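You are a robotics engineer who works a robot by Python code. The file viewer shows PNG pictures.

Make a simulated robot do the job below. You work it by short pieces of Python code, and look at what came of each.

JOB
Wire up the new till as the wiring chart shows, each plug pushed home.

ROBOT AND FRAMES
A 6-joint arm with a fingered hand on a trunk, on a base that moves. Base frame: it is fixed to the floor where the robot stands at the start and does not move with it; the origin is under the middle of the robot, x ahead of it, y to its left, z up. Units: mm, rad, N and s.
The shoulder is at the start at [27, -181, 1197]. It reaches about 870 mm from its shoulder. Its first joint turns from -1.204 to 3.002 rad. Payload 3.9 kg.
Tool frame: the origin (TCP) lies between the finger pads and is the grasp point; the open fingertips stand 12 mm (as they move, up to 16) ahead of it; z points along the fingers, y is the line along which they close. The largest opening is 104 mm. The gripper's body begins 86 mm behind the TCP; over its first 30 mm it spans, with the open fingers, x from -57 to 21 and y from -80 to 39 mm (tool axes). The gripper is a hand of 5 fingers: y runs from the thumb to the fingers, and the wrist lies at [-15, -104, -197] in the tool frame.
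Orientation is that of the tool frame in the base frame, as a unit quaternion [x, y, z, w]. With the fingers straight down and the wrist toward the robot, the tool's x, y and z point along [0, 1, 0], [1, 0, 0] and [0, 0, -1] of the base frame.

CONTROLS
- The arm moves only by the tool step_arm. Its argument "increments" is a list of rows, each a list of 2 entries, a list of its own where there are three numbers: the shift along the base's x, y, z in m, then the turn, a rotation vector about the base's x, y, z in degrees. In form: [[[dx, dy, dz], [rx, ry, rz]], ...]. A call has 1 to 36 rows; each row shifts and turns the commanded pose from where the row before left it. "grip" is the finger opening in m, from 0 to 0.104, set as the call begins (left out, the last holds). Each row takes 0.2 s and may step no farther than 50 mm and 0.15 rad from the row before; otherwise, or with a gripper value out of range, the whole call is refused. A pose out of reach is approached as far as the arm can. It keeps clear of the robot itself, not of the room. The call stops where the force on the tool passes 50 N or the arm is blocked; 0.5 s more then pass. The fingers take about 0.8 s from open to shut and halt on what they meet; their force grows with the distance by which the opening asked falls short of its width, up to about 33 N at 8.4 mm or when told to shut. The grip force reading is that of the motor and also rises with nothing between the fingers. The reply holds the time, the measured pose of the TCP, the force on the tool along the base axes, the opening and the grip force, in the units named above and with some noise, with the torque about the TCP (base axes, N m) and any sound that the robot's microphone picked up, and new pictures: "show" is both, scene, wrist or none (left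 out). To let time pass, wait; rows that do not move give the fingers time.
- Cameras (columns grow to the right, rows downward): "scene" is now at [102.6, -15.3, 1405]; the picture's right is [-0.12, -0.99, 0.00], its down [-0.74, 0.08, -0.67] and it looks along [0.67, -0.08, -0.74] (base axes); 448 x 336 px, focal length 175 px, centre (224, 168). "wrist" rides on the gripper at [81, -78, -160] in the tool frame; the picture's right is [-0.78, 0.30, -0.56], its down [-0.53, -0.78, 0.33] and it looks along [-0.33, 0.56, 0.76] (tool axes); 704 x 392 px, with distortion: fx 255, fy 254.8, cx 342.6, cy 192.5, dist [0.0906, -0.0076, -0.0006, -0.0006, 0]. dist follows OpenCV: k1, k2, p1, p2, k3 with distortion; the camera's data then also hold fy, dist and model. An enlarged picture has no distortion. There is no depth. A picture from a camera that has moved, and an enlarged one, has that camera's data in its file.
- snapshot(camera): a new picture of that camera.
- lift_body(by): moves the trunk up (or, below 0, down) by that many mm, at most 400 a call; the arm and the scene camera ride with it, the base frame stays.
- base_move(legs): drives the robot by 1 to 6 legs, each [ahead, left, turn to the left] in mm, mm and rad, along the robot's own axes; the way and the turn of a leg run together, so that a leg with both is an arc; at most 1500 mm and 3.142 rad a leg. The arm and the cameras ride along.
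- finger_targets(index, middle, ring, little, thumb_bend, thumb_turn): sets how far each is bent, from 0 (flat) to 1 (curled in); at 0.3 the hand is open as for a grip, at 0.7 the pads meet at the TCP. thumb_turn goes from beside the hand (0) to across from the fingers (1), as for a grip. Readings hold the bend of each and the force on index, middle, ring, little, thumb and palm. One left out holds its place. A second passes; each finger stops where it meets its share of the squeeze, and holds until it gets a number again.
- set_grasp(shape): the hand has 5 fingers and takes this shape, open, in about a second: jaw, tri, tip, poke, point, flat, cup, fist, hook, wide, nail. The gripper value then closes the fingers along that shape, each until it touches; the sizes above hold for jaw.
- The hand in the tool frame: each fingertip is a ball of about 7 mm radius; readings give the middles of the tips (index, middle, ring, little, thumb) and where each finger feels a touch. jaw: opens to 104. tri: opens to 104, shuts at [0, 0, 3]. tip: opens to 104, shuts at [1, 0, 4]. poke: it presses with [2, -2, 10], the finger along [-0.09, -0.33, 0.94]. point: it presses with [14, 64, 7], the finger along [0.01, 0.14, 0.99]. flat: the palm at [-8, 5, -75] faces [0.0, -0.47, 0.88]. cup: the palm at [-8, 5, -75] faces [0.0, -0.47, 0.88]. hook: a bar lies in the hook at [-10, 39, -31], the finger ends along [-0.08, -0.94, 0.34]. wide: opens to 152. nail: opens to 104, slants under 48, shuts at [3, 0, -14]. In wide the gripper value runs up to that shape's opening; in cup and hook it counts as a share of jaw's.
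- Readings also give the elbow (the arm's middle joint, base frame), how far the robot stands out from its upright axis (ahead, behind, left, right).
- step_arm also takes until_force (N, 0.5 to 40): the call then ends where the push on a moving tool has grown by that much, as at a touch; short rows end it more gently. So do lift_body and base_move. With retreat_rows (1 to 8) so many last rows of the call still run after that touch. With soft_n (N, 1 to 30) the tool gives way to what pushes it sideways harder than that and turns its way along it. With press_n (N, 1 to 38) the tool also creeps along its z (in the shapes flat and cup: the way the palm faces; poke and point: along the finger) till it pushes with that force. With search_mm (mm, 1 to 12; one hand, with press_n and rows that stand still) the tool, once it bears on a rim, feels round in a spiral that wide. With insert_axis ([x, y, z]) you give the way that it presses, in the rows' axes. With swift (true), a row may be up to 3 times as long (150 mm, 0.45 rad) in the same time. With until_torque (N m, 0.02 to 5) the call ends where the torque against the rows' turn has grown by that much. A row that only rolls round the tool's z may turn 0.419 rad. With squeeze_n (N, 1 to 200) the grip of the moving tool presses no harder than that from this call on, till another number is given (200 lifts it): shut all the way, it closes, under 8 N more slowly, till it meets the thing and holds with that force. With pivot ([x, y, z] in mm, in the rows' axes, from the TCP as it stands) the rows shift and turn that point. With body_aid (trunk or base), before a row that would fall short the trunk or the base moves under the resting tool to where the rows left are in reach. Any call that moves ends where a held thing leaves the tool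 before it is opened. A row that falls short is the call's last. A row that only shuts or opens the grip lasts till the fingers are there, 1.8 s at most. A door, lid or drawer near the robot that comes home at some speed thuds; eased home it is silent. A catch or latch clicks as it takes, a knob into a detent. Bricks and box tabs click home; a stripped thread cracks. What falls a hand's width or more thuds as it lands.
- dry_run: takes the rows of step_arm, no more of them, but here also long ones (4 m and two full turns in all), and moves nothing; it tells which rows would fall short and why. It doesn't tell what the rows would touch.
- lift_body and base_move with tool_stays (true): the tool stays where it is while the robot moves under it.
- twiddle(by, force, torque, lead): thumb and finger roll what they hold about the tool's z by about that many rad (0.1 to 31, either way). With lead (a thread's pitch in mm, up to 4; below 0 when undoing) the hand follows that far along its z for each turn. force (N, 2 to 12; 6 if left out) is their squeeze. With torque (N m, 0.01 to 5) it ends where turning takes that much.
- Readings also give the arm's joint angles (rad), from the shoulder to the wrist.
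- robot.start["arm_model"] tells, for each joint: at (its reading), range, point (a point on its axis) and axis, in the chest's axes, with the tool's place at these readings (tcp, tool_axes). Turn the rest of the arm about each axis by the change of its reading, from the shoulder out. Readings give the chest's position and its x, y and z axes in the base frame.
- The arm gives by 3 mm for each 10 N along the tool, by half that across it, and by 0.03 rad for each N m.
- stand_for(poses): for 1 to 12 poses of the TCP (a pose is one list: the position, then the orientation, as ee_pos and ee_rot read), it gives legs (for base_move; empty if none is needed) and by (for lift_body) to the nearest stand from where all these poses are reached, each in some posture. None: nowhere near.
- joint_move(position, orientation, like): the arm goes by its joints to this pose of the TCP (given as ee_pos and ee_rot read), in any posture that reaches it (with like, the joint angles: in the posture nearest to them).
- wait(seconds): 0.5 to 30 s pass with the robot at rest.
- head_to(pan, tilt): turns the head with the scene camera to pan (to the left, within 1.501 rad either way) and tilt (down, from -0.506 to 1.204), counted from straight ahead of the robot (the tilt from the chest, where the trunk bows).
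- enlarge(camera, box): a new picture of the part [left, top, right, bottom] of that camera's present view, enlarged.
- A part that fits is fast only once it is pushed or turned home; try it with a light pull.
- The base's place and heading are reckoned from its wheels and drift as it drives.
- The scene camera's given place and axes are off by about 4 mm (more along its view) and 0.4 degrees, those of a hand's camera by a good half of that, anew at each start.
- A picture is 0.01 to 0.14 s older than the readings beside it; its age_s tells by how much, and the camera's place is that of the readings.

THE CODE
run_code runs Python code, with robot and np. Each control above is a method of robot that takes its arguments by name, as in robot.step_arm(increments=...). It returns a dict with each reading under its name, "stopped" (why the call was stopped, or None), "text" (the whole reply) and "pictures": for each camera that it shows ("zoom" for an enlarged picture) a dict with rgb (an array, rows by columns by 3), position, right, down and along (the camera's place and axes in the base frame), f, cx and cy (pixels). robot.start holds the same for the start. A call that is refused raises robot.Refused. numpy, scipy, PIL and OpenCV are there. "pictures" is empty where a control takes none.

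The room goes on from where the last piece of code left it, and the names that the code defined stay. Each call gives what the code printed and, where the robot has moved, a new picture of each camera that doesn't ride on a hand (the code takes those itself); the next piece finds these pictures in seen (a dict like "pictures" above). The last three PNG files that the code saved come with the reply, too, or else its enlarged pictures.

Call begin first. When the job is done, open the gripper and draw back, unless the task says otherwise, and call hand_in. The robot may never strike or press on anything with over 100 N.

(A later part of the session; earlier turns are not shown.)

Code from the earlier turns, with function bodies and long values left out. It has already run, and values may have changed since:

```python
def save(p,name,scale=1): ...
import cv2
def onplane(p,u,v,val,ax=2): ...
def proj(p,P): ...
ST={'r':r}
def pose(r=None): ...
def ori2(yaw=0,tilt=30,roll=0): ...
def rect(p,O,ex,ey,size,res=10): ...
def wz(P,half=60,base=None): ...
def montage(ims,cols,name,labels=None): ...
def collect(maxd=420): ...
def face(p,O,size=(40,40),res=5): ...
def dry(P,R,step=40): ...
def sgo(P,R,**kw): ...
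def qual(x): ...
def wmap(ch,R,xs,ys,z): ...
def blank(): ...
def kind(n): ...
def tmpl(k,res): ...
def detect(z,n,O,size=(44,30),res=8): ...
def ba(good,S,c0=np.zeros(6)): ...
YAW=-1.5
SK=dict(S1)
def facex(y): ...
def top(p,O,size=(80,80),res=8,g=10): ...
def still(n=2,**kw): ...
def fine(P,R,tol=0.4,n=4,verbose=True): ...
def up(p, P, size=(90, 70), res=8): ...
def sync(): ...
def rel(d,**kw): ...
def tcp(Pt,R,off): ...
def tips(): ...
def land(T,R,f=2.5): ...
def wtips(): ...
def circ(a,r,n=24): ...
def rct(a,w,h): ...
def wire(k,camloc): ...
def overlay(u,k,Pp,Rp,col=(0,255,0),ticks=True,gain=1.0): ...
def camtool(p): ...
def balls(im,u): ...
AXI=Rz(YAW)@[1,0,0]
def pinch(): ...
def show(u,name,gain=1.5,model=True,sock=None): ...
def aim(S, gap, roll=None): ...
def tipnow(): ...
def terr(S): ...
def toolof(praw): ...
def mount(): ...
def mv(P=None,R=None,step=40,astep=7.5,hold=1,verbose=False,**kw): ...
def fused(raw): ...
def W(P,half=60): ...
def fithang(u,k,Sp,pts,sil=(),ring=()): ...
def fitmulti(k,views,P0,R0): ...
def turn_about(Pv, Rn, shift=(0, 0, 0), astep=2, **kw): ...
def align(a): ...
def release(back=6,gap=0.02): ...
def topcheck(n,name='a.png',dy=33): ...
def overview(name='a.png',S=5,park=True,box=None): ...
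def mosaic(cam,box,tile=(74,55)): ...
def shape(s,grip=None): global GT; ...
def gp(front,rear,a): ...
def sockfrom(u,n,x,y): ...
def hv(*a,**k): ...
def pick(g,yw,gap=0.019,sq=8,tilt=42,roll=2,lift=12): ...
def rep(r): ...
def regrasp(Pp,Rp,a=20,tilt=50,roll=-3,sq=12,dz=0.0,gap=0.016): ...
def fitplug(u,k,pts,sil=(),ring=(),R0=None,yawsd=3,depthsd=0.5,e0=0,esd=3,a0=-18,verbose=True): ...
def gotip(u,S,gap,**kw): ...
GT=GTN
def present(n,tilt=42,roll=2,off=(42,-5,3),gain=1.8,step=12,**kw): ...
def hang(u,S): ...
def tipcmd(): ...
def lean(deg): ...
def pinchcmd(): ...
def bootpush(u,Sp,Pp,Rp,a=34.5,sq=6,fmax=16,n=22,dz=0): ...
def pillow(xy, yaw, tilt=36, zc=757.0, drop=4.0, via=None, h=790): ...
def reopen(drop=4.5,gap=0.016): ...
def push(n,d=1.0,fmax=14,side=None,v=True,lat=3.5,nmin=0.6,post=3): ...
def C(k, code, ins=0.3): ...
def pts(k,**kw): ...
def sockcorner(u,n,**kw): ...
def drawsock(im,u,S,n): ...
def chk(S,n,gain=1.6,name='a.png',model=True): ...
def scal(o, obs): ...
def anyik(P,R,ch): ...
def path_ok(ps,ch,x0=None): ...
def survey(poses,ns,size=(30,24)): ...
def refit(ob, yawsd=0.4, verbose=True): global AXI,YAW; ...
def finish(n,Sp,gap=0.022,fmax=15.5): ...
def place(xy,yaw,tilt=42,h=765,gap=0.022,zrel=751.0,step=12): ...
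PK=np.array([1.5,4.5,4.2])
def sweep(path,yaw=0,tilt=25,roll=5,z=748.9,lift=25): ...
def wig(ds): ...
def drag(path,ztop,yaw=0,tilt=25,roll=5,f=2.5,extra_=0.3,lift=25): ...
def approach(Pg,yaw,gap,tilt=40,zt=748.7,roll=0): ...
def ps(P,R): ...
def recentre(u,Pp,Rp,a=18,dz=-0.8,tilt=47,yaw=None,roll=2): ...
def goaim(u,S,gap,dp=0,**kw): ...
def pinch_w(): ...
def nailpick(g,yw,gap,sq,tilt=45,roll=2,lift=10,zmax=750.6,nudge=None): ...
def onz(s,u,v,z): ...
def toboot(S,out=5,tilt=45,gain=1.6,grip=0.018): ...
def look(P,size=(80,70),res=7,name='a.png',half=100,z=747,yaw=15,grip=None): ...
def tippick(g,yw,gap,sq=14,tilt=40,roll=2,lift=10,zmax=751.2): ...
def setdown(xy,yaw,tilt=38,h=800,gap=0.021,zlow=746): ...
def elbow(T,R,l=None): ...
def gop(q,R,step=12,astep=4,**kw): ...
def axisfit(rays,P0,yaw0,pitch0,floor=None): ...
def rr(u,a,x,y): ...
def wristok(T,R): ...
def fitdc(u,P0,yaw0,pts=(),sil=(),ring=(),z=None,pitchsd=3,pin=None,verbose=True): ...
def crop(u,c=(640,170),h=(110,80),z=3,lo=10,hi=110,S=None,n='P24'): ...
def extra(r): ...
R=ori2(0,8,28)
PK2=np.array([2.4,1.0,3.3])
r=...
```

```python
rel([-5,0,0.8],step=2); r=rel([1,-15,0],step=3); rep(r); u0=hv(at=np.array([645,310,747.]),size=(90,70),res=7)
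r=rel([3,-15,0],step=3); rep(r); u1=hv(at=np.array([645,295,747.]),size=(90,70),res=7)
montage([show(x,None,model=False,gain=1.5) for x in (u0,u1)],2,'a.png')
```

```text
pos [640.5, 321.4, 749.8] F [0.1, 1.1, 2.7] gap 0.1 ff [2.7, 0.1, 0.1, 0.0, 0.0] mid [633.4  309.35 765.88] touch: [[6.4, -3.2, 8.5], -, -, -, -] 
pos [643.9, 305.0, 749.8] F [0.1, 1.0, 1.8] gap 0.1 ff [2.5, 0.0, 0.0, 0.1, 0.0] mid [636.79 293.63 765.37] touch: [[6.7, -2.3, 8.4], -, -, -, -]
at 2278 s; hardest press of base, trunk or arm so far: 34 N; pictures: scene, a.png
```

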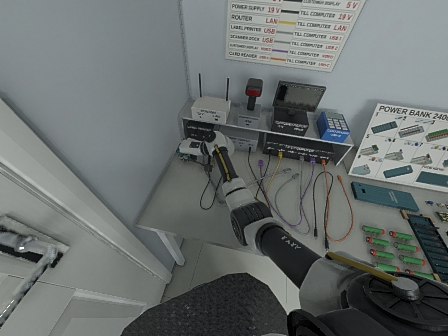

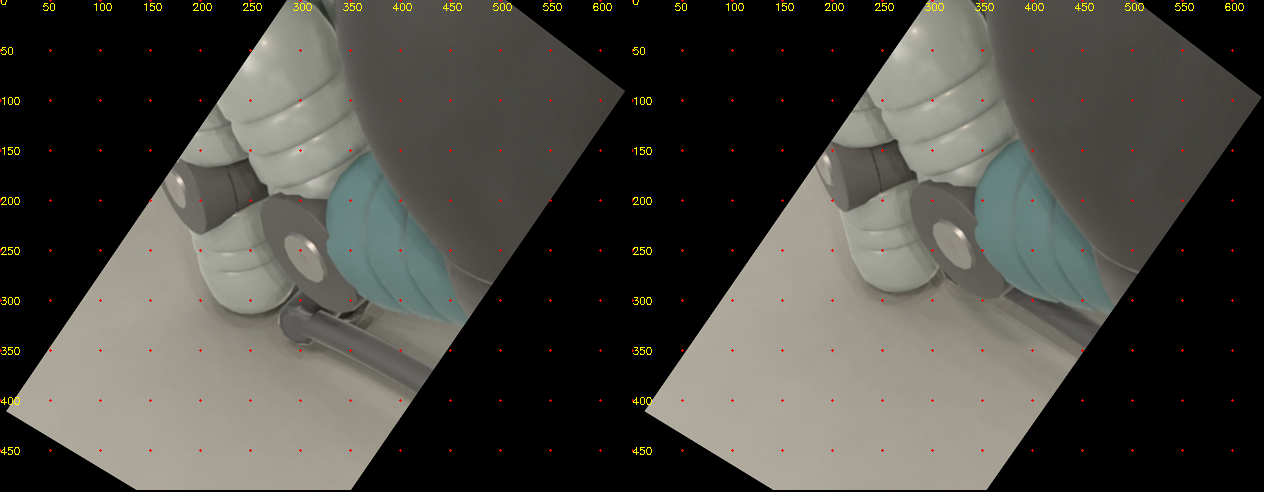

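```python
r=rel([8,-14,0.4],step=3); rep(r); rel([0,3,25],step=8); mv([650,260,830],ori2(5,12,5),step=20,astep=5)
p=look([660,275],size=(150,150),res=4.5,name='b.png',half=140)
```

```text
pos [652.2, 290.0, 750.0] F [-0.8, 1.1, 3.6] gap 0.1 ff [3.9, 0.0, 0.0, 0.0, 0.0] mid [644.64 278.08 764.58] touch: [[6.3, -4.1, 9.8], -, -, -, -]
at 2285 s; hardest press of base, trunk or arm so far: 34 N; pictures: scene, b.png
```

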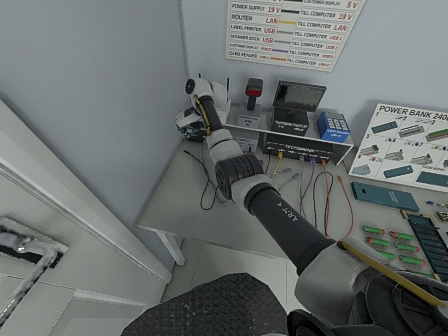

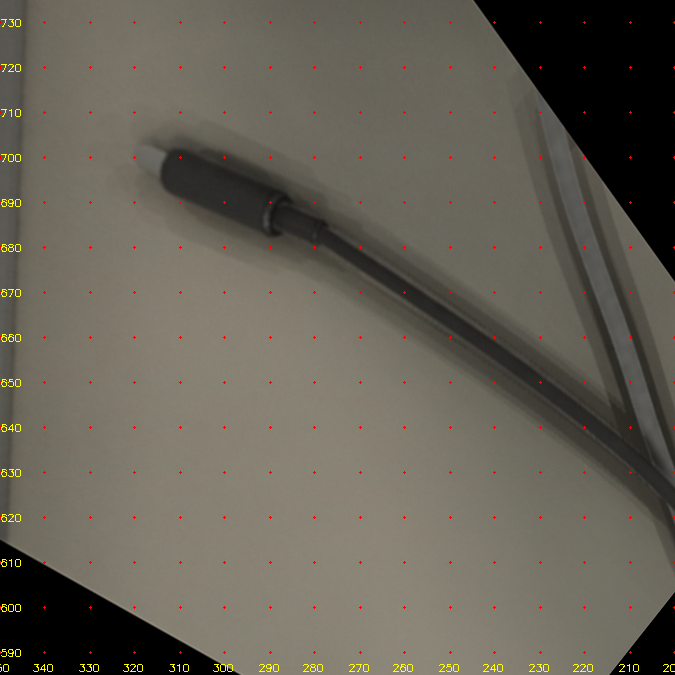

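```python
shape('nail',0.016); sync()
g,yw=gp((698,312.5),(687.3,289),33); print(g,yw)
for y_,tl in ((50,42),(45,42),(52,45)):
    R=ori2(y_,tl,2); T=tcp([*g,749],R,GT); print(dry(T+[0,0,40],R)[:60],elbow(T,R),elbow(T+[0,0,40],R),wristok(T,R))
```

```text
[684.33 282.47] 65.51931716082362
every row is in reach (-1, 0) (0.68, 979) (np.True_, array([697., 130., 893.]), 70)
every row is in reach (0.64, 966) (0.84, 953) (np.True_, array([684., 129., 893.]), 83)
every row is in reach (-1, 0) (0.68, 976) (np.True_, array([698., 124., 887.]), 70)
at 2292 s; hardest press of base, trunk or arm so far: 34 N; pictures: scene
```

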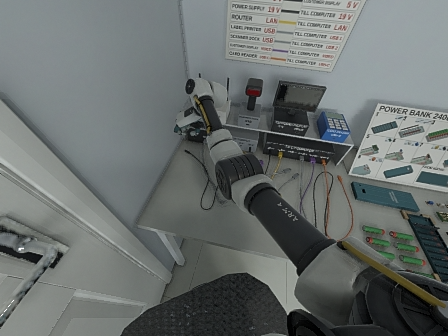

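```python
mv([660,260,815],ori2(30,35,2),step=20,astep=5)
ok=nailpick(g,44,0.016,8,tilt=43,roll=2,lift=8); print(ok)
```

```text
landed [-1.62  0.51 -1.48] tips [670.95 295.84 746.91] [693.26 272.55 747.95]
pos [690.4, 292.7, 739.7] F [0.36, -0.4, 2.85] gap 16.5 ff [0.0, 0.0, 0.0, 0.0, 3.2] mid [682.   284.6  747.63] touch: [-, -, -, -, [8.5, -11.7, -8.0]] 
pos [690.8, 292.0, 740.6] F [-0.58, 0.77, 2.86] gap 3.8 ff [7.0, 0.0, 0.0, 0.1, 5.9] mid [682.89 281.76 749.11] touch: [[3.6, 1.4, -9.1], -, -, -, [2.4, -5.2, -9.6]] 
pos [691.9, 293.2, 746.3] F [0.2, -0.8, 0.0] gap 2.5 ff [2.1, 0.1, 0.0, 0.0, 2.2] mid [684.59 282.32 755.06] touch: [[2.9, 0.5, -9.7], -, -, -, [4.7, -5.6, -11.9]] 
True
at 2304 s; hardest press of base, trunk or arm so far: 34 N; pictures: scene, a.png
```

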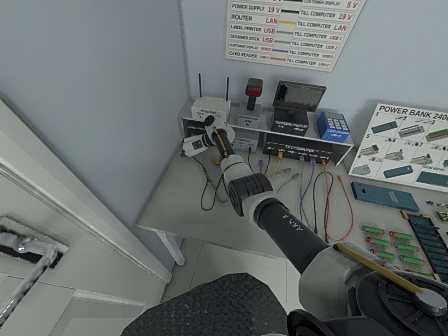

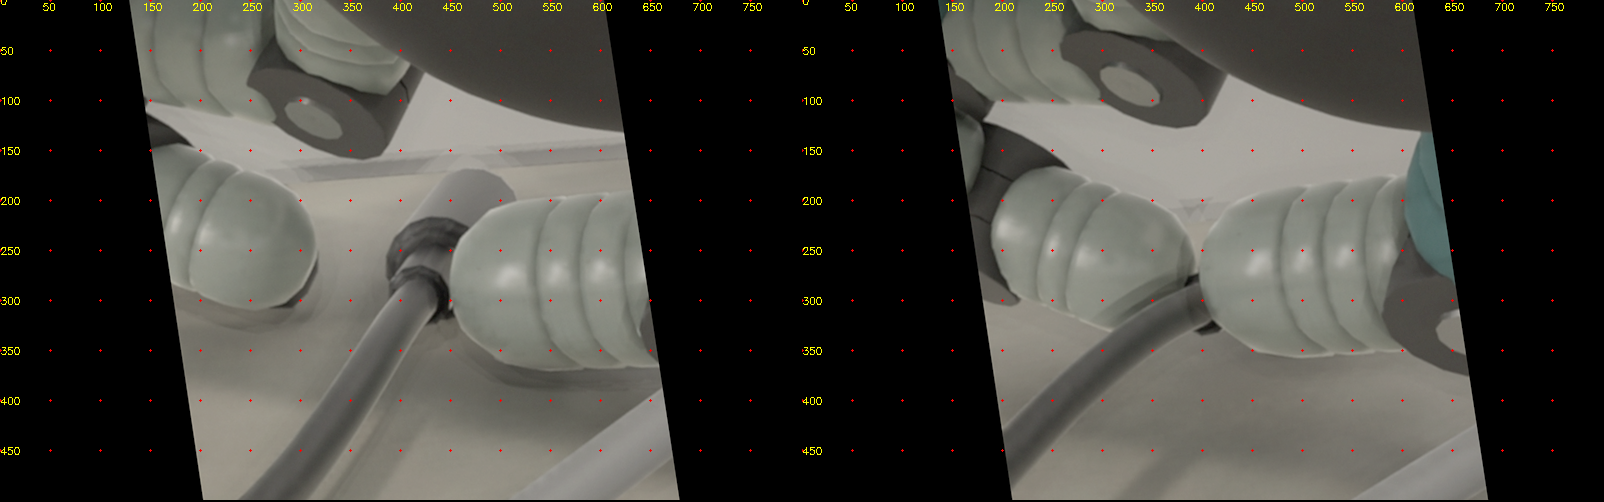

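```python
R=ori2(36,36,1)
r=gop([675,268,757],R,step=4,astep=2.5)
r=mv(tcp([675,268,746.5],R,GT),R,step=1.5,until_force=2.0); rep(r); u0=hv()
r=still(5,grip=0.013); rep(r); u1=hv()
montage([show(x,None,model=False,gain=2.0) for x in (u0,u1)],2,'a.png')
```

```text
pos [682.4, 275.7, 741.2] F [-0.2, 0.3, 1.5] gap 1.7 ff [3.1, 0.0, 0.0, 0.0, 3.2] mid [674.61 266.65 751.62] touch: [[2.2, -0.5, -8.0], -, -, -, [3.0, -5.7, -9.1]] ["stopped in row 7: the force on the tool changed by as much as was asked; the commanded pose now lies on the row's line, as far along as the tool got"]
pos [682.7, 276.1, 740.9] F [0.03, -0.1, 0.41] gap 13.3 ff [0.0, 0.1, 0.1, 0.0, 0.0] mid [673.92 269.52 751.71]
at 2311 s; hardest press of base, trunk or arm so far: 34 N; pictures: scene, a.png
```

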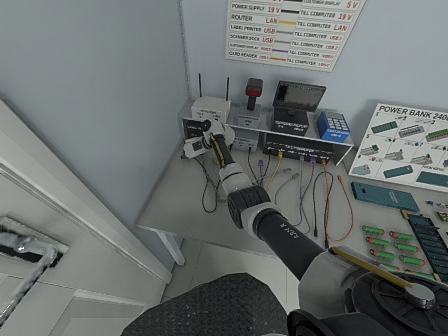

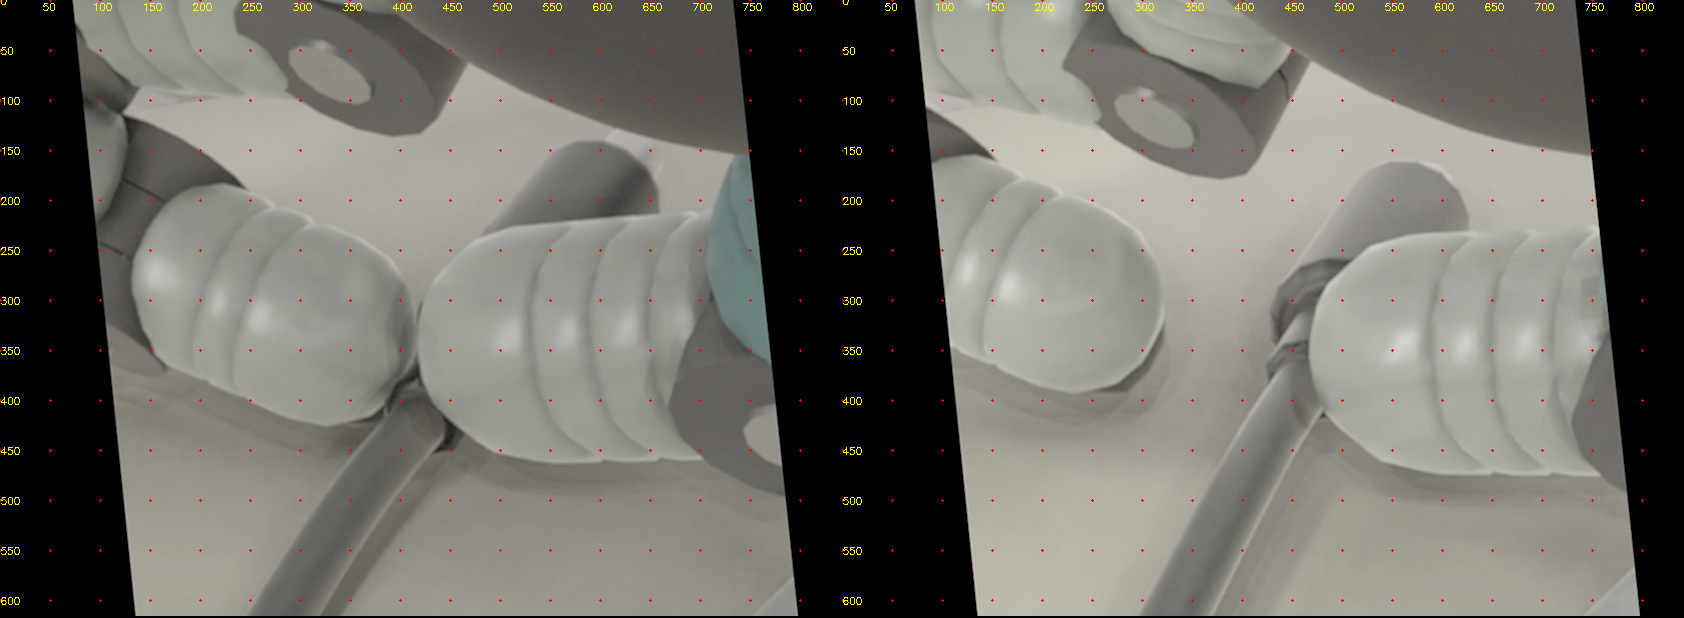

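```python
b=onplane(u1,463,380,746.9); re=onplane(u1,495,325,746.9); fr=onplane(u1,562,222,746.9); G=u1['tool'][0]+u1['tool'][1]@u1['mid']; print(b,re,fr,G,np.linalg.norm(fr-re),np.linalg.norm(re-b))
ax=(fr-b)/np.linalg.norm(fr-b); yw=np.degrees(np.arctan2(ax[1],ax[0])); tg=re-ax*6.0; d=tg-G; d[2]=0; print(yw,d)
R=ori2(min(yw-3,42),36,1); Gc=pinchcmd()+d
r=gop(Gc+[0,0,0.5],R,step=2,astep=2); r=still(5,press_n=3,insert_axis=[0,0,-1]); rep(r); u2=hv(); 
im=show(u2,None,model=False,gain=2.0); G=u2['tool'][0]+u2['tool'][1]@u2['mid']; G[2]=746.9; c=proj(u2,G)[0]; cv2.drawMarker(im,(int(c[0]),int(c[1])),(255,0,255),cv2.MARKER_CROSS,16); save(dict(rgb=im),'a.png')
```

```text
[678.75 265.88 746.9 ] [685.47 273.63 746.9 ] [700.56 290.17 746.9 ] [674.   269.33 751.91] 22.392386721643287 10.257016968186337
48.08477369864206 [ 7.46 -0.16  0.  ]
pos [691.2, 277.1, 737.3] F [-0.27, -0.19, 1.96] gap 13.5 ff [0.9, 0.1, 0.1, 0.0, 1.5] mid [682.75 270.14 747.32] touch: [[7.2, 9.4, -6.8], -, -, -, [8.1, -9.0, -8.4]]
at 2314 s; hardest press of base, trunk or arm so far: 34 N; pictures: scene, a.png
```

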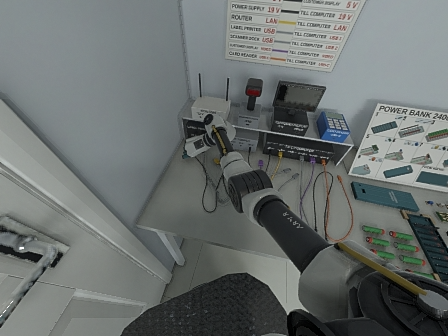

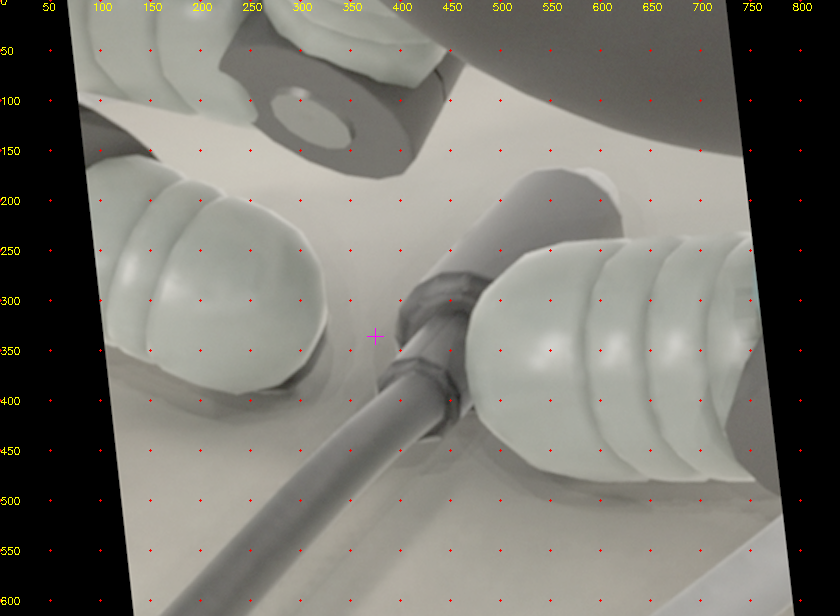

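```python
print(onplane(u2,419,397,746.9),onplane(u2,465,338,746.9),G)
r=still(7,grip=0.0,squeeze_n=11,press_n=3,insert_axis=[0,0,-1]); rep(r); u3=hv()
sync(); r=rel([0,0,12],step=3); rep(r); u4=hv()
montage([show(x,None,model=False,gain=2.0) for x in (u3,u4)],2,'a.png')
```

```text
[681.48 258.55 746.9 ] [688.01 266.8  746.9 ] [682.24 269.34 746.9 ]
pos [690.1, 277.7, 739.2] F [-0.38, 0.94, 3.39] gap 5.6 ff [11.1, 0.1, 0.0, 0.0, 8.3] mid [682.98 268.93 748.21] touch: [[2.5, 3.8, -7.3], -, -, -, [-1.0, -6.5, -8.0]] 
pos [689.5, 277.6, 750.5] F [0.2, -0.1, -0.5] gap 4.9 ff [4.3, 0.0, 0.0, 0.1, 4.4] mid [683.11 268.98 759.86] touch: [[-0.9, 4.1, -7.4], -, -, -, [0.6, -7.5, -8.0]]
at 2318 s; hardest press of base, trunk or arm so far: 34 N; pictures: scene, a.png
```

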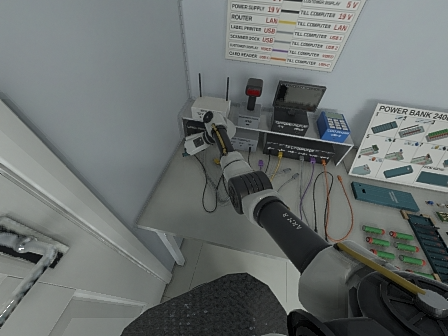

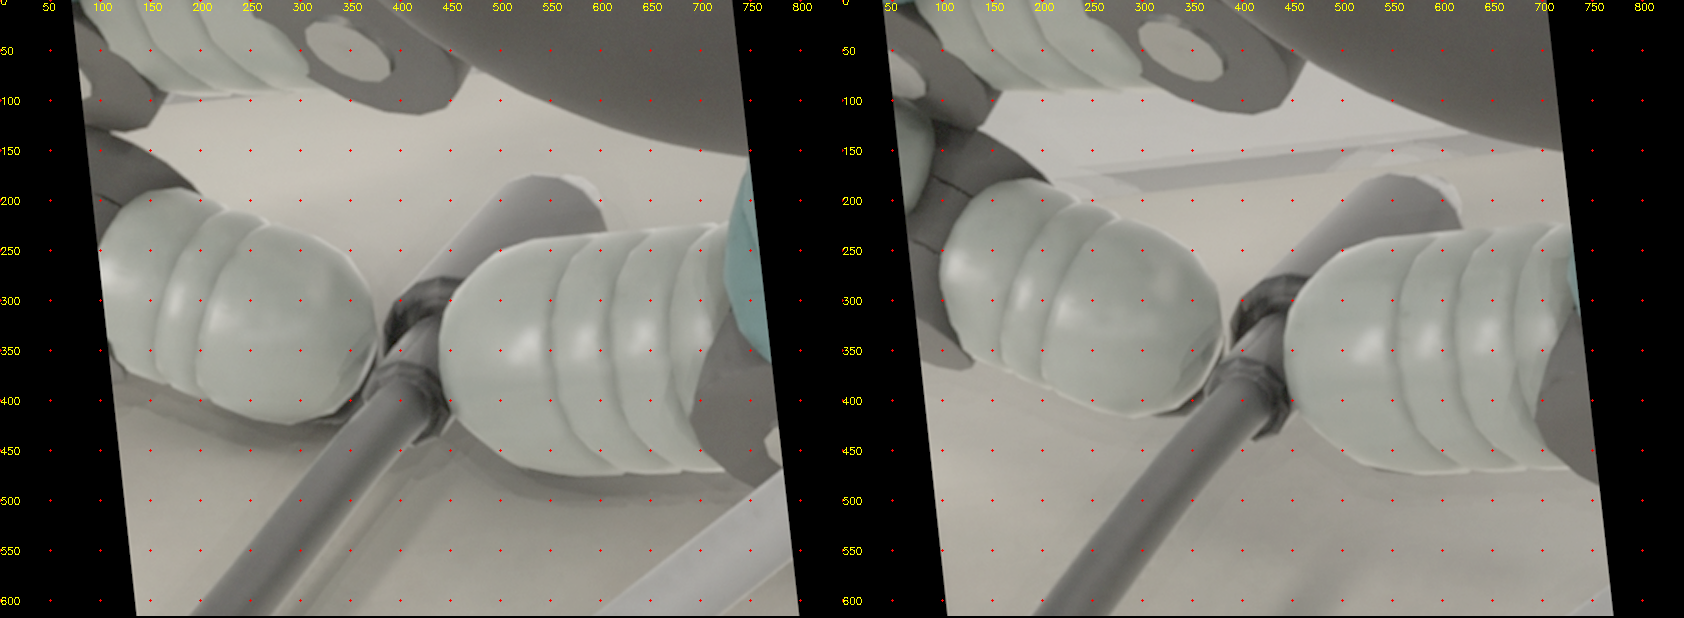

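```python
Pp,Rp=fitdc(u3,np.array([703,294,747.]),50,pts=[(-36,406,398,0.4),(-26,449,343,0.5)],sil=[(430,265),(500,190)],ring=[(0,5.4,540,176),(0,5.4,580,192),(0,5.4,606,230),(9,2.75,572,177),(9,2.75,597,195)],z=747.3)
i0=show(u3,None,gain=2.0)
R=ori2(YAW-6,36,1)
gop([690,275,775],ori2(20,36,1),step=6,astep=3)
r=gop([722,280,774],R,step=6,astep=3); rep(r); u5=hv()
montage([i0,drawsock(show(u5,None,gain=2.2),u5,SK['P24'],'P24')],2,'a.png')
```

```text
front [701.2 286.8 746.5  52.5  -3.4] pinch in plug [-25.4   3.8   0.3] res [ 0.3  0.1  0.1  1.1 -1.  -0.4  0.  -0.4 -0.4  0.5 -0.1 -0.2 -1.1]
pos [733.1, 279.3, 763.6] F [-1.0, 0.2, 0.0] gap 4.9 ff [4.3, 0.1, 0.0, 0.0, 4.4] mid [722.41 278.51 772.97] touch: [[-0.6, 4.1, -6.8], -, -, -, [-0.6, -7.0, -8.0]]
at 2323 s; hardest press of base, trunk or arm so far: 34 N; pictures: scene, a.png
```

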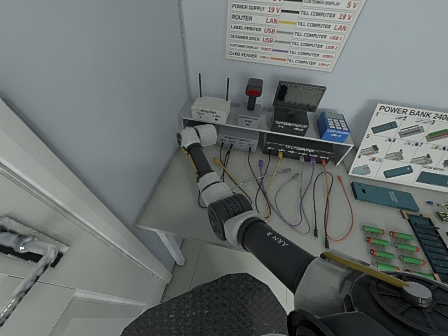

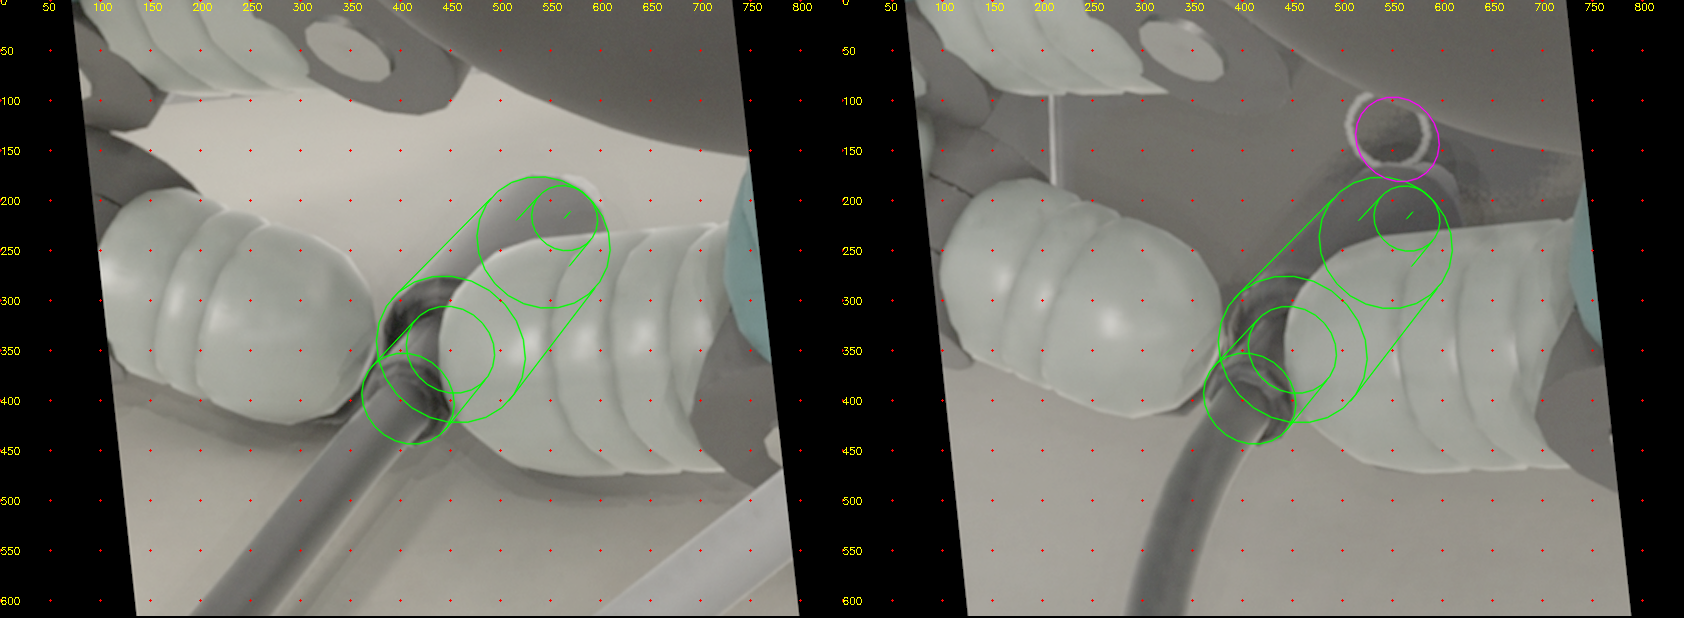

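```python
save(dict(rgb=crop(u5,c=(500,250),h=(160,180),z=3,lo=15,hi=120)),'a.png')
```

```text
at 2323 s; hardest press of base, trunk or arm so far: 34 N; pictures: a.png
```

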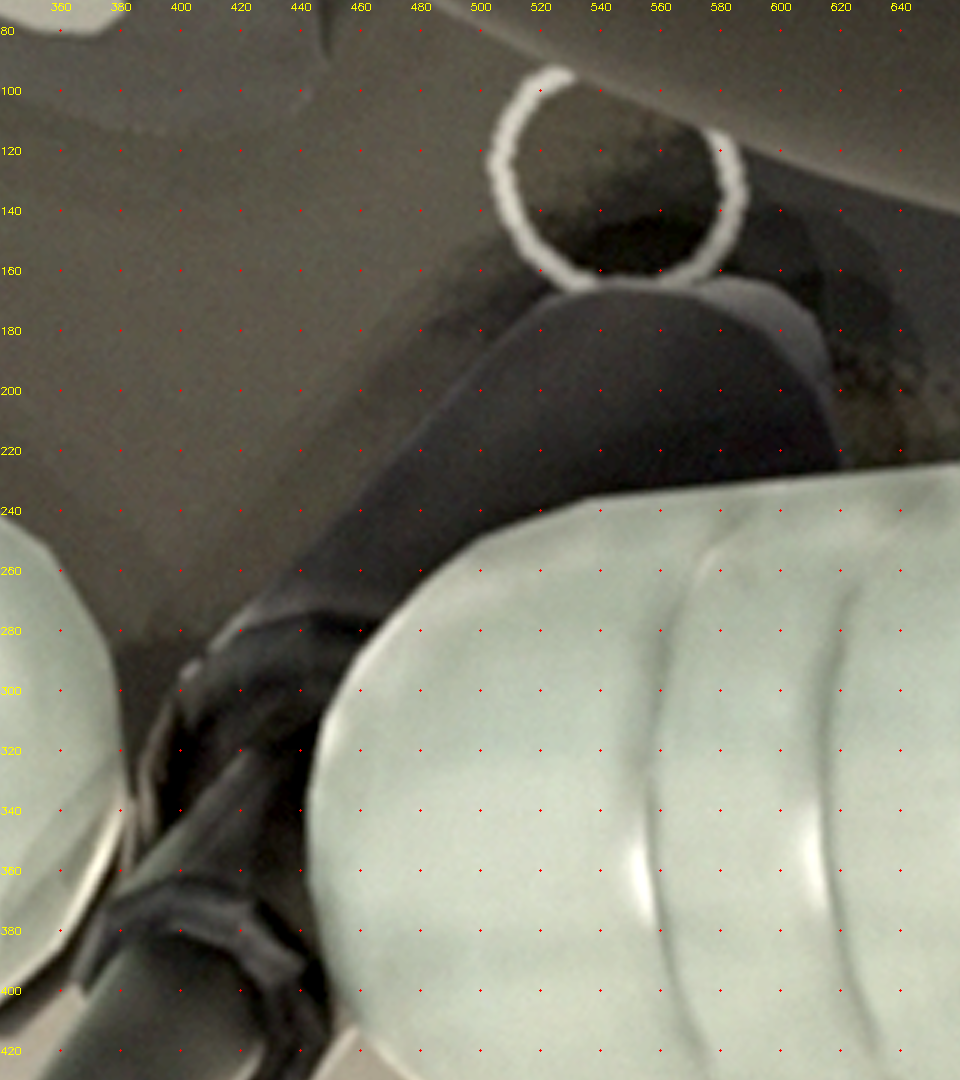

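```python
Sp=sockfrom(u5,'P24',545.5,128.5); print(Sp)
Pp,Rp=fitdc(u5,np.array([753,280,771.]),0,pts=[(-36,406,404,0.4),(-26,456,341,0.4),(0,556,228,0.3),(8.7,586,193,0.2)],pin=31,pitchsd=6)
r=goaim(u5,Sp,3.5); r=still(2); rep(r); u6=hv()
im=drawsock(show(u6,None,gain=2.2),u6,Sp,'P24'); montage([im,crop(u6,c=(580,190),S=Sp)],2,'a.png')
```

```text
[773.1  284.65 771.55]
front [753.1 277.3 770.3   1.   -0.2] pinch in plug [-31.    1.7   3. ] res [ 0.3 -0.8 -0.4  1.1  0.1 -0.2 -0.  -0.   0.  -0. ]
pos [739.9, 287.6, 762.7] F [-0.22, 0.06, -0.17] gap 4.9 ff [4.2, 0.0, 0.0, 0.0, 4.4] mid [729.2  287.29 772.09] touch: [[-1.3, 4.5, -6.8], -, -, -, [-1.3, -7.2, -8.0]]
at 2325 s; hardest press of base, trunk or arm so far: 34 N; pictures: scene, a.png
```

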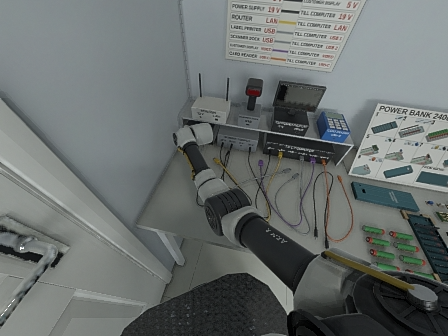

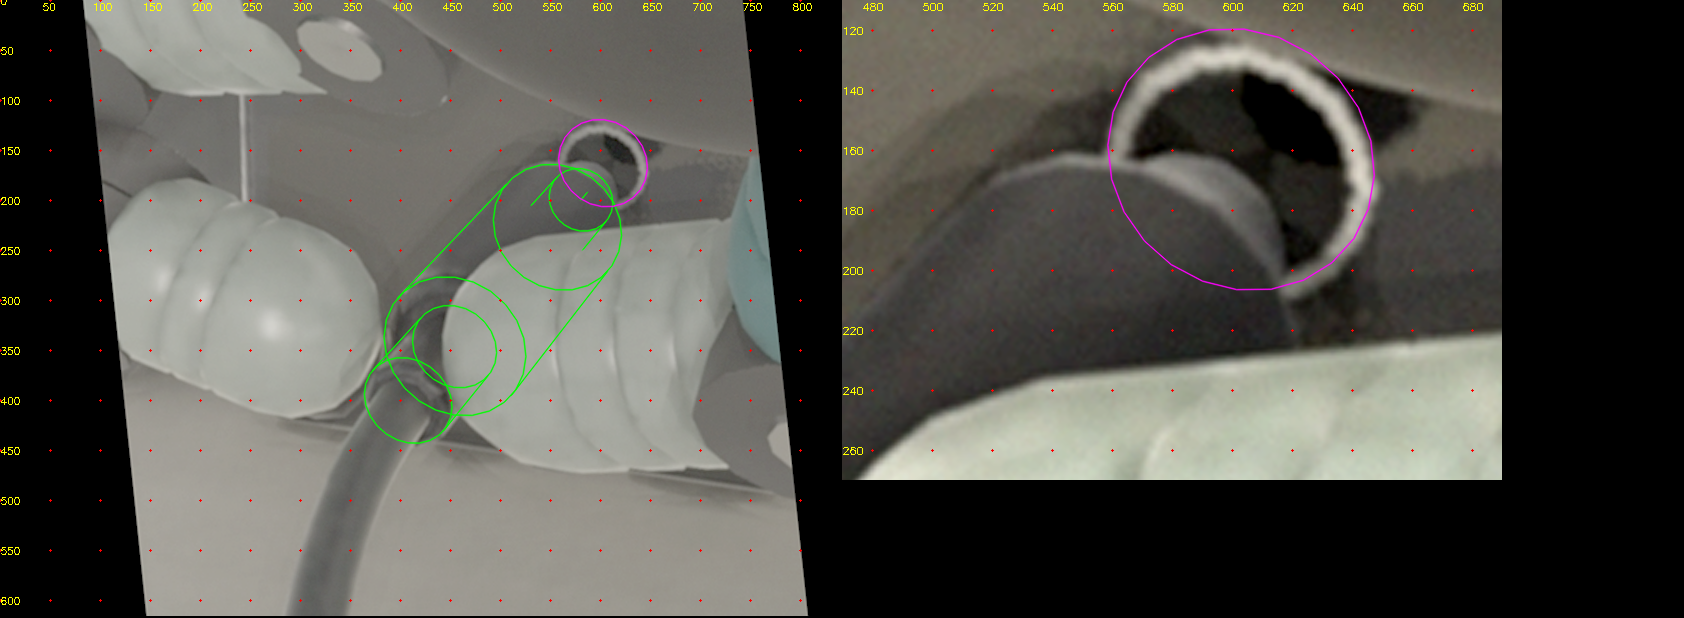

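```python
rel([0,-0.2,0.3],step=1); push(10,d=0.8,fmax=0.9,lat=2.0); u7=hv(); rep(ST['r'])
montage([show(u7,None,gain=2.2,model=False),crop(u7,c=(580,190),S=Sp)],2,'a.png')
```

```text
1: x741 F(-0.1 -0.4 0.1) N4/4 | 2: x743 F(-0.1 -0.3 -0.3) N4/4 | 3: x743 F(-0.2 -0.1 -0.2) N4/4 | 4: x743 F(-0.1 -0.4 -0.3) N4/4 | 5: x743 F(0.1 0.0 -0.2) N4/4 | 6: x743 F(0.1 -0.1 0.1) N4/4 | 7: x746 F(0.1 0.1 -0.4) N4/4 | 8: x747 F(-0.1 0.0 -0.2) N4/4 | 9: x747 F(-1.1 -0.1 -0.2) N5/5
pos [747.0, 288.2, 762.8] F [-1.62, 0.19, -0.17] gap 5.2 ff [4.5, 0.1, 0.0, 0.0, 4.5] mid [735.93 287.86 772.17] touch: [[-1.1, 2.5, -8.0], -, -, -, [-1.9, -7.3, -7.6]]
at 2334 s; hardest press of base, trunk or arm so far: 34 N; pictures: scene, a.png
```

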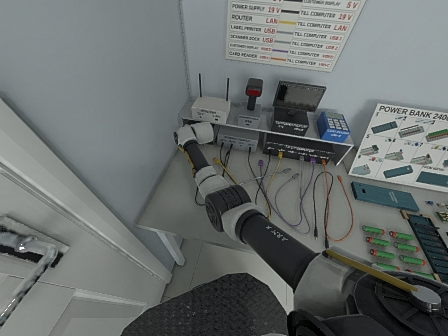

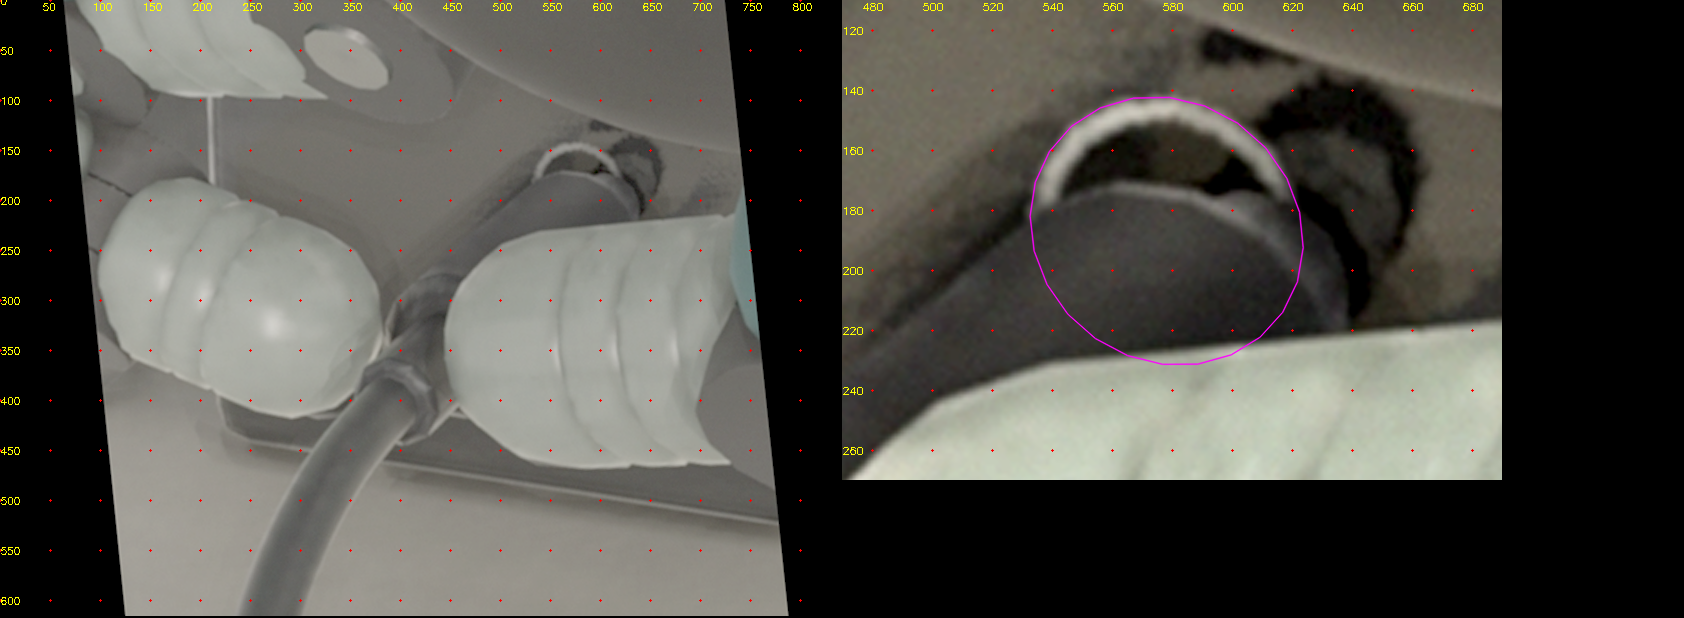

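```python
r=rel(-AXI*3.2,step=1); r=still(3); rep(r); u8=hv()
montage([show(u8,None,gain=2.2,model=False),crop(u8,c=(580,190),S=Sp)],2,'a.png')
```

```text
pos [743.8, 287.4, 764.0] F [0.27, 0.2, -0.11] gap 5.2 ff [4.3, 0.0, 0.1, 0.0, 4.4] mid [732.75 287.08 773.39] touch: [[-1.2, 3.2, -7.5], -, -, -, [-2.5, -7.1, -8.2]]
at 2337 s; hardest press of base, trunk or arm so far: 34 N; pictures: scene, a.png
```

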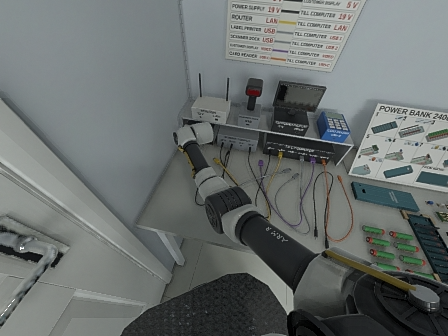

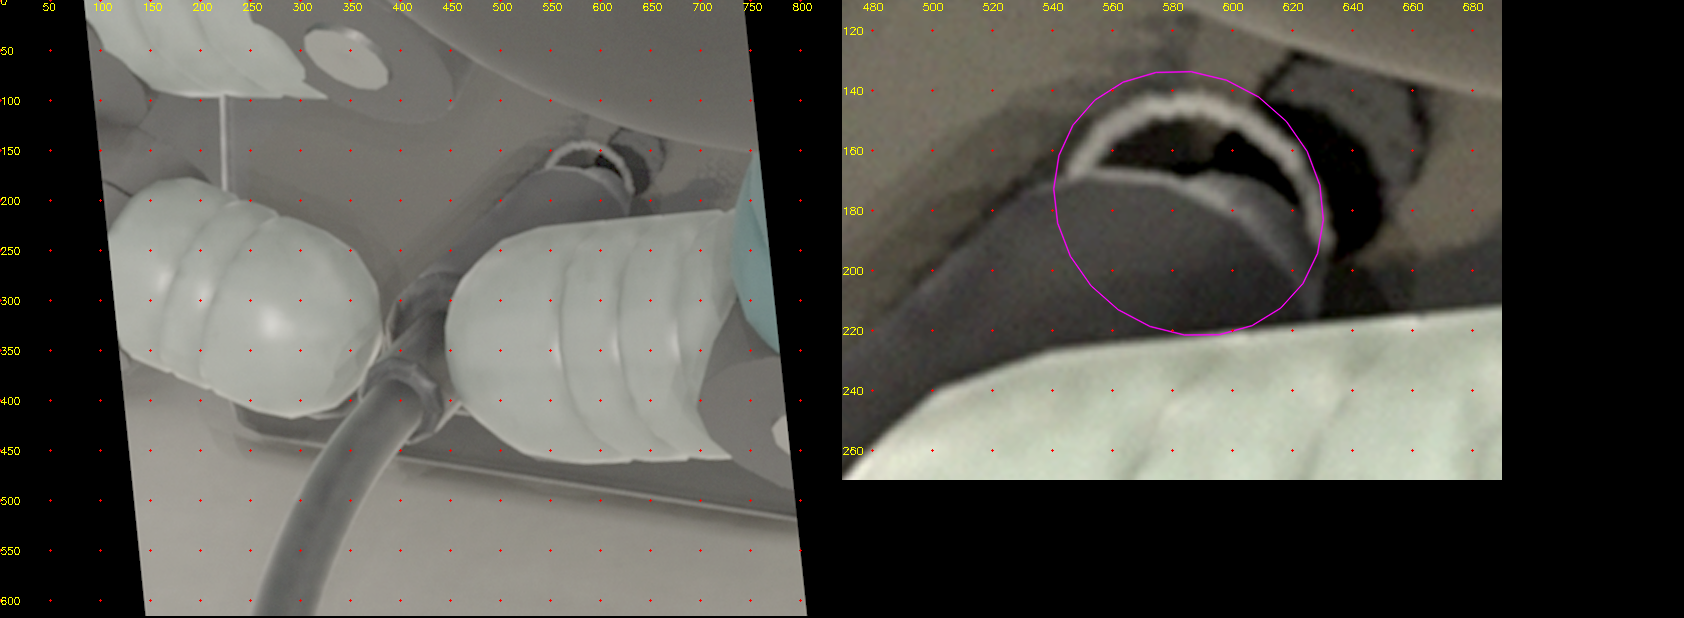

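```python
r=rel([0,1.2,0.85],step=1); r=still(3); u9=hv()
push(6,d=0.7,fmax=0.9,lat=2.0); u10=hv(); rep(ST['r'])
montage([crop(x,c=(580,190),S=Sp) for x in (u9,u10)],2,'a.png')
```

```text
1: x745 F(-0.1 -0.1 0.3) N4/4 | 2: x746 F(0.0 -0.1 -0.0) N4/4 | 3: x747 F(0.1 0.1 -0.3) N4/4 | 4: x747 F(0.4 0.0 -0.4) N4/4 | 5: x748 F(-0.2 0.0 -0.2) N4/4 | 6: x749 F(-1.4 0.3 -0.2) N4/5
pos [749.0, 288.4, 764.5] F [-0.67, 0.09, -0.27] gap 5.3 ff [5.0, 0.0, 0.0, 0.0, 4.9] mid [738.66 288.66 773.85] touch: [[-1.0, 3.2, -8.1], -, -, -, [0.1, -7.0, -8.1]]
at 2345 s; hardest press of base, trunk or arm so far: 34 N; pictures: scene, a.png
```

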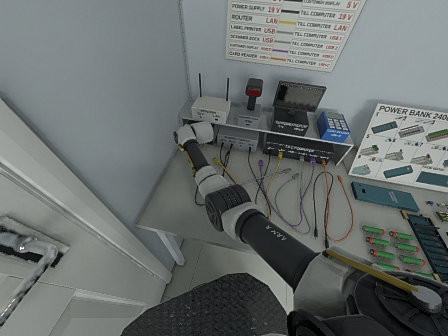

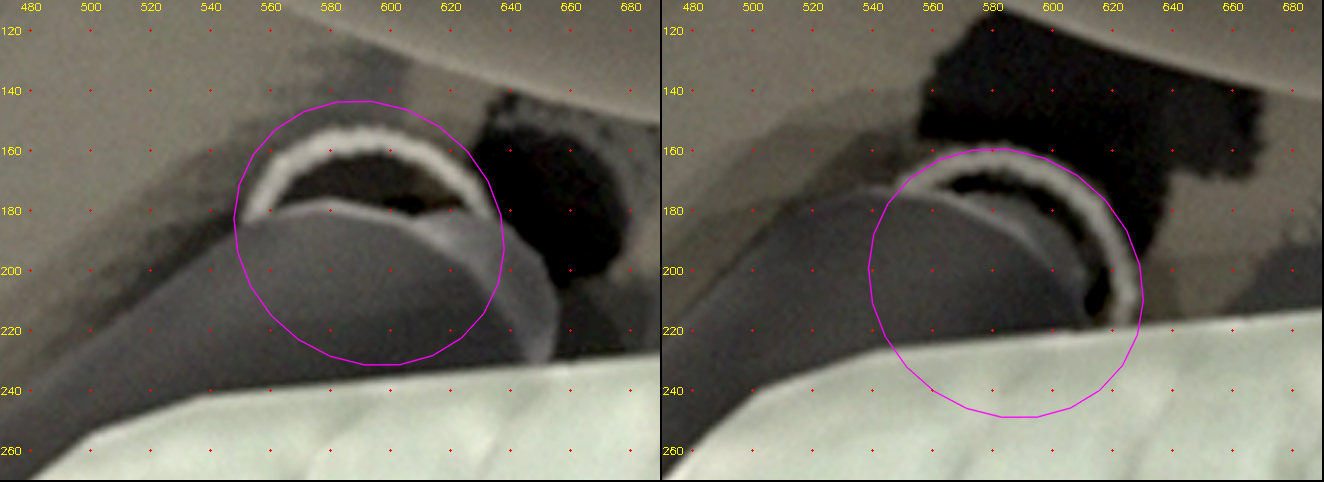

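```python
r=still(3,squeeze_n=8,grip=0.0); rel([0,-1.2,0],step=1)
push(6,d=1.0,fmax=5,lat=2.5); rep(ST['r']); u11=hv()
montage([show(x,None,gain=2.2,model=False) for x in (u10,u11)],2,'a.png')
```

```text
1: x749 F(-2.5 0.6 -0.5) N6/6 | 2: x750 F(-3.2 0.7 -0.4) N8/7 | 3: x750 F(-2.9 0.8 -0.2) N8/7 | 4: x752 F(-2.6 0.3 -0.0) N7/7 | 5: x752 F(-4.4 0.4 -0.1) N7/8 | 6: x753 F(-5.5 0.1 0.1) N7/9
pos [752.9, 287.9, 763.9] F [-5.55, 0.12, 0.11] gap 5.0 ff [7.4, 0.1, 0.1, 0.0, 8.6] mid [741.39 287.   773.47] touch: [[0.3, 3.3, -9.4], -, -, -, [0.6, -7.5, -8.7]]
at 2353 s; hardest press of base, trunk or arm so far: 34 N; pictures: scene, a.png
```

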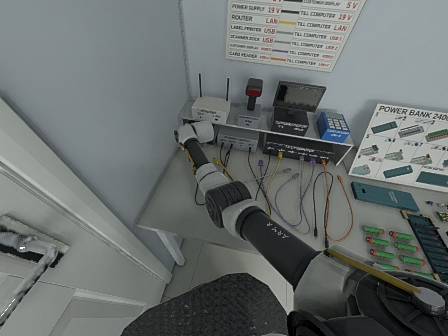

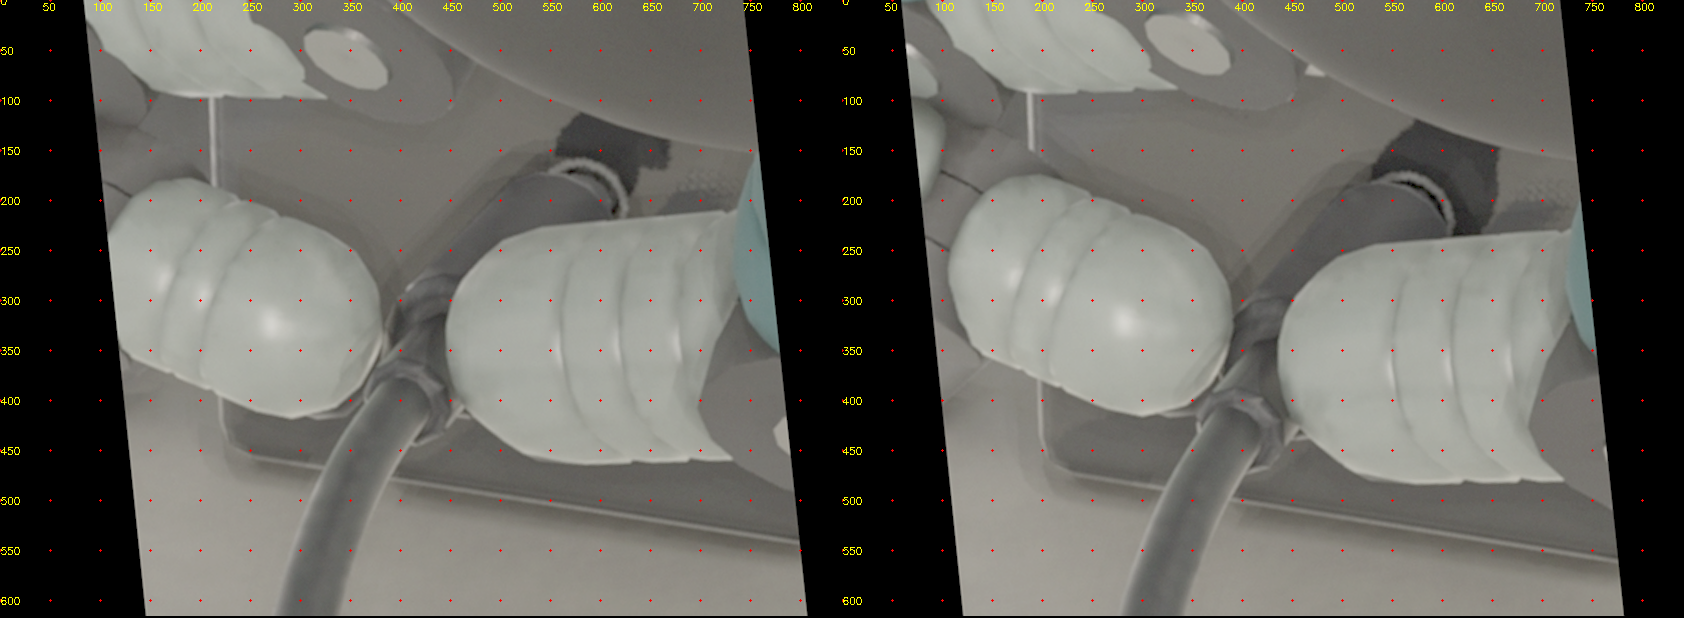

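```python
sn=push(6,d=1.0,fmax=15,lat=3.0); rep(ST['r']); u12=hv(); print(sn)
montage([show(x,None,gain=2.2,model=False) for x in (u11,u12)],2,'a.png')
```

```text
1: x753 F(-5.6 0.3 0.1) N7/9 | 2: x754 F(-7.3 -0.3 -0.2) N8/10 | 3: x754 F(-7.4 -0.1 0.1) N8/10 | 4: x754 F(-8.0 0.2 0.4) N8/11 | 5: x755 F(-10.6 0.5 0.1) N10/12 | 6: x757 F(-11.1 0.2 0.5) N9/12
pos [756.7, 289.0, 763.9] F [-11.08, 0.25, 0.46] gap 5.3 ff [9.3, 0.0, 0.1, 0.1, 12.5] mid [744.93 288.9  773.81] touch: [[1.5, 3.4, -9.5], -, -, -, [0.7, -6.9, -11.3]] 
False
at 2359 s; hardest press of base, trunk or arm so far: 34 N; pictures: scene, a.png
```

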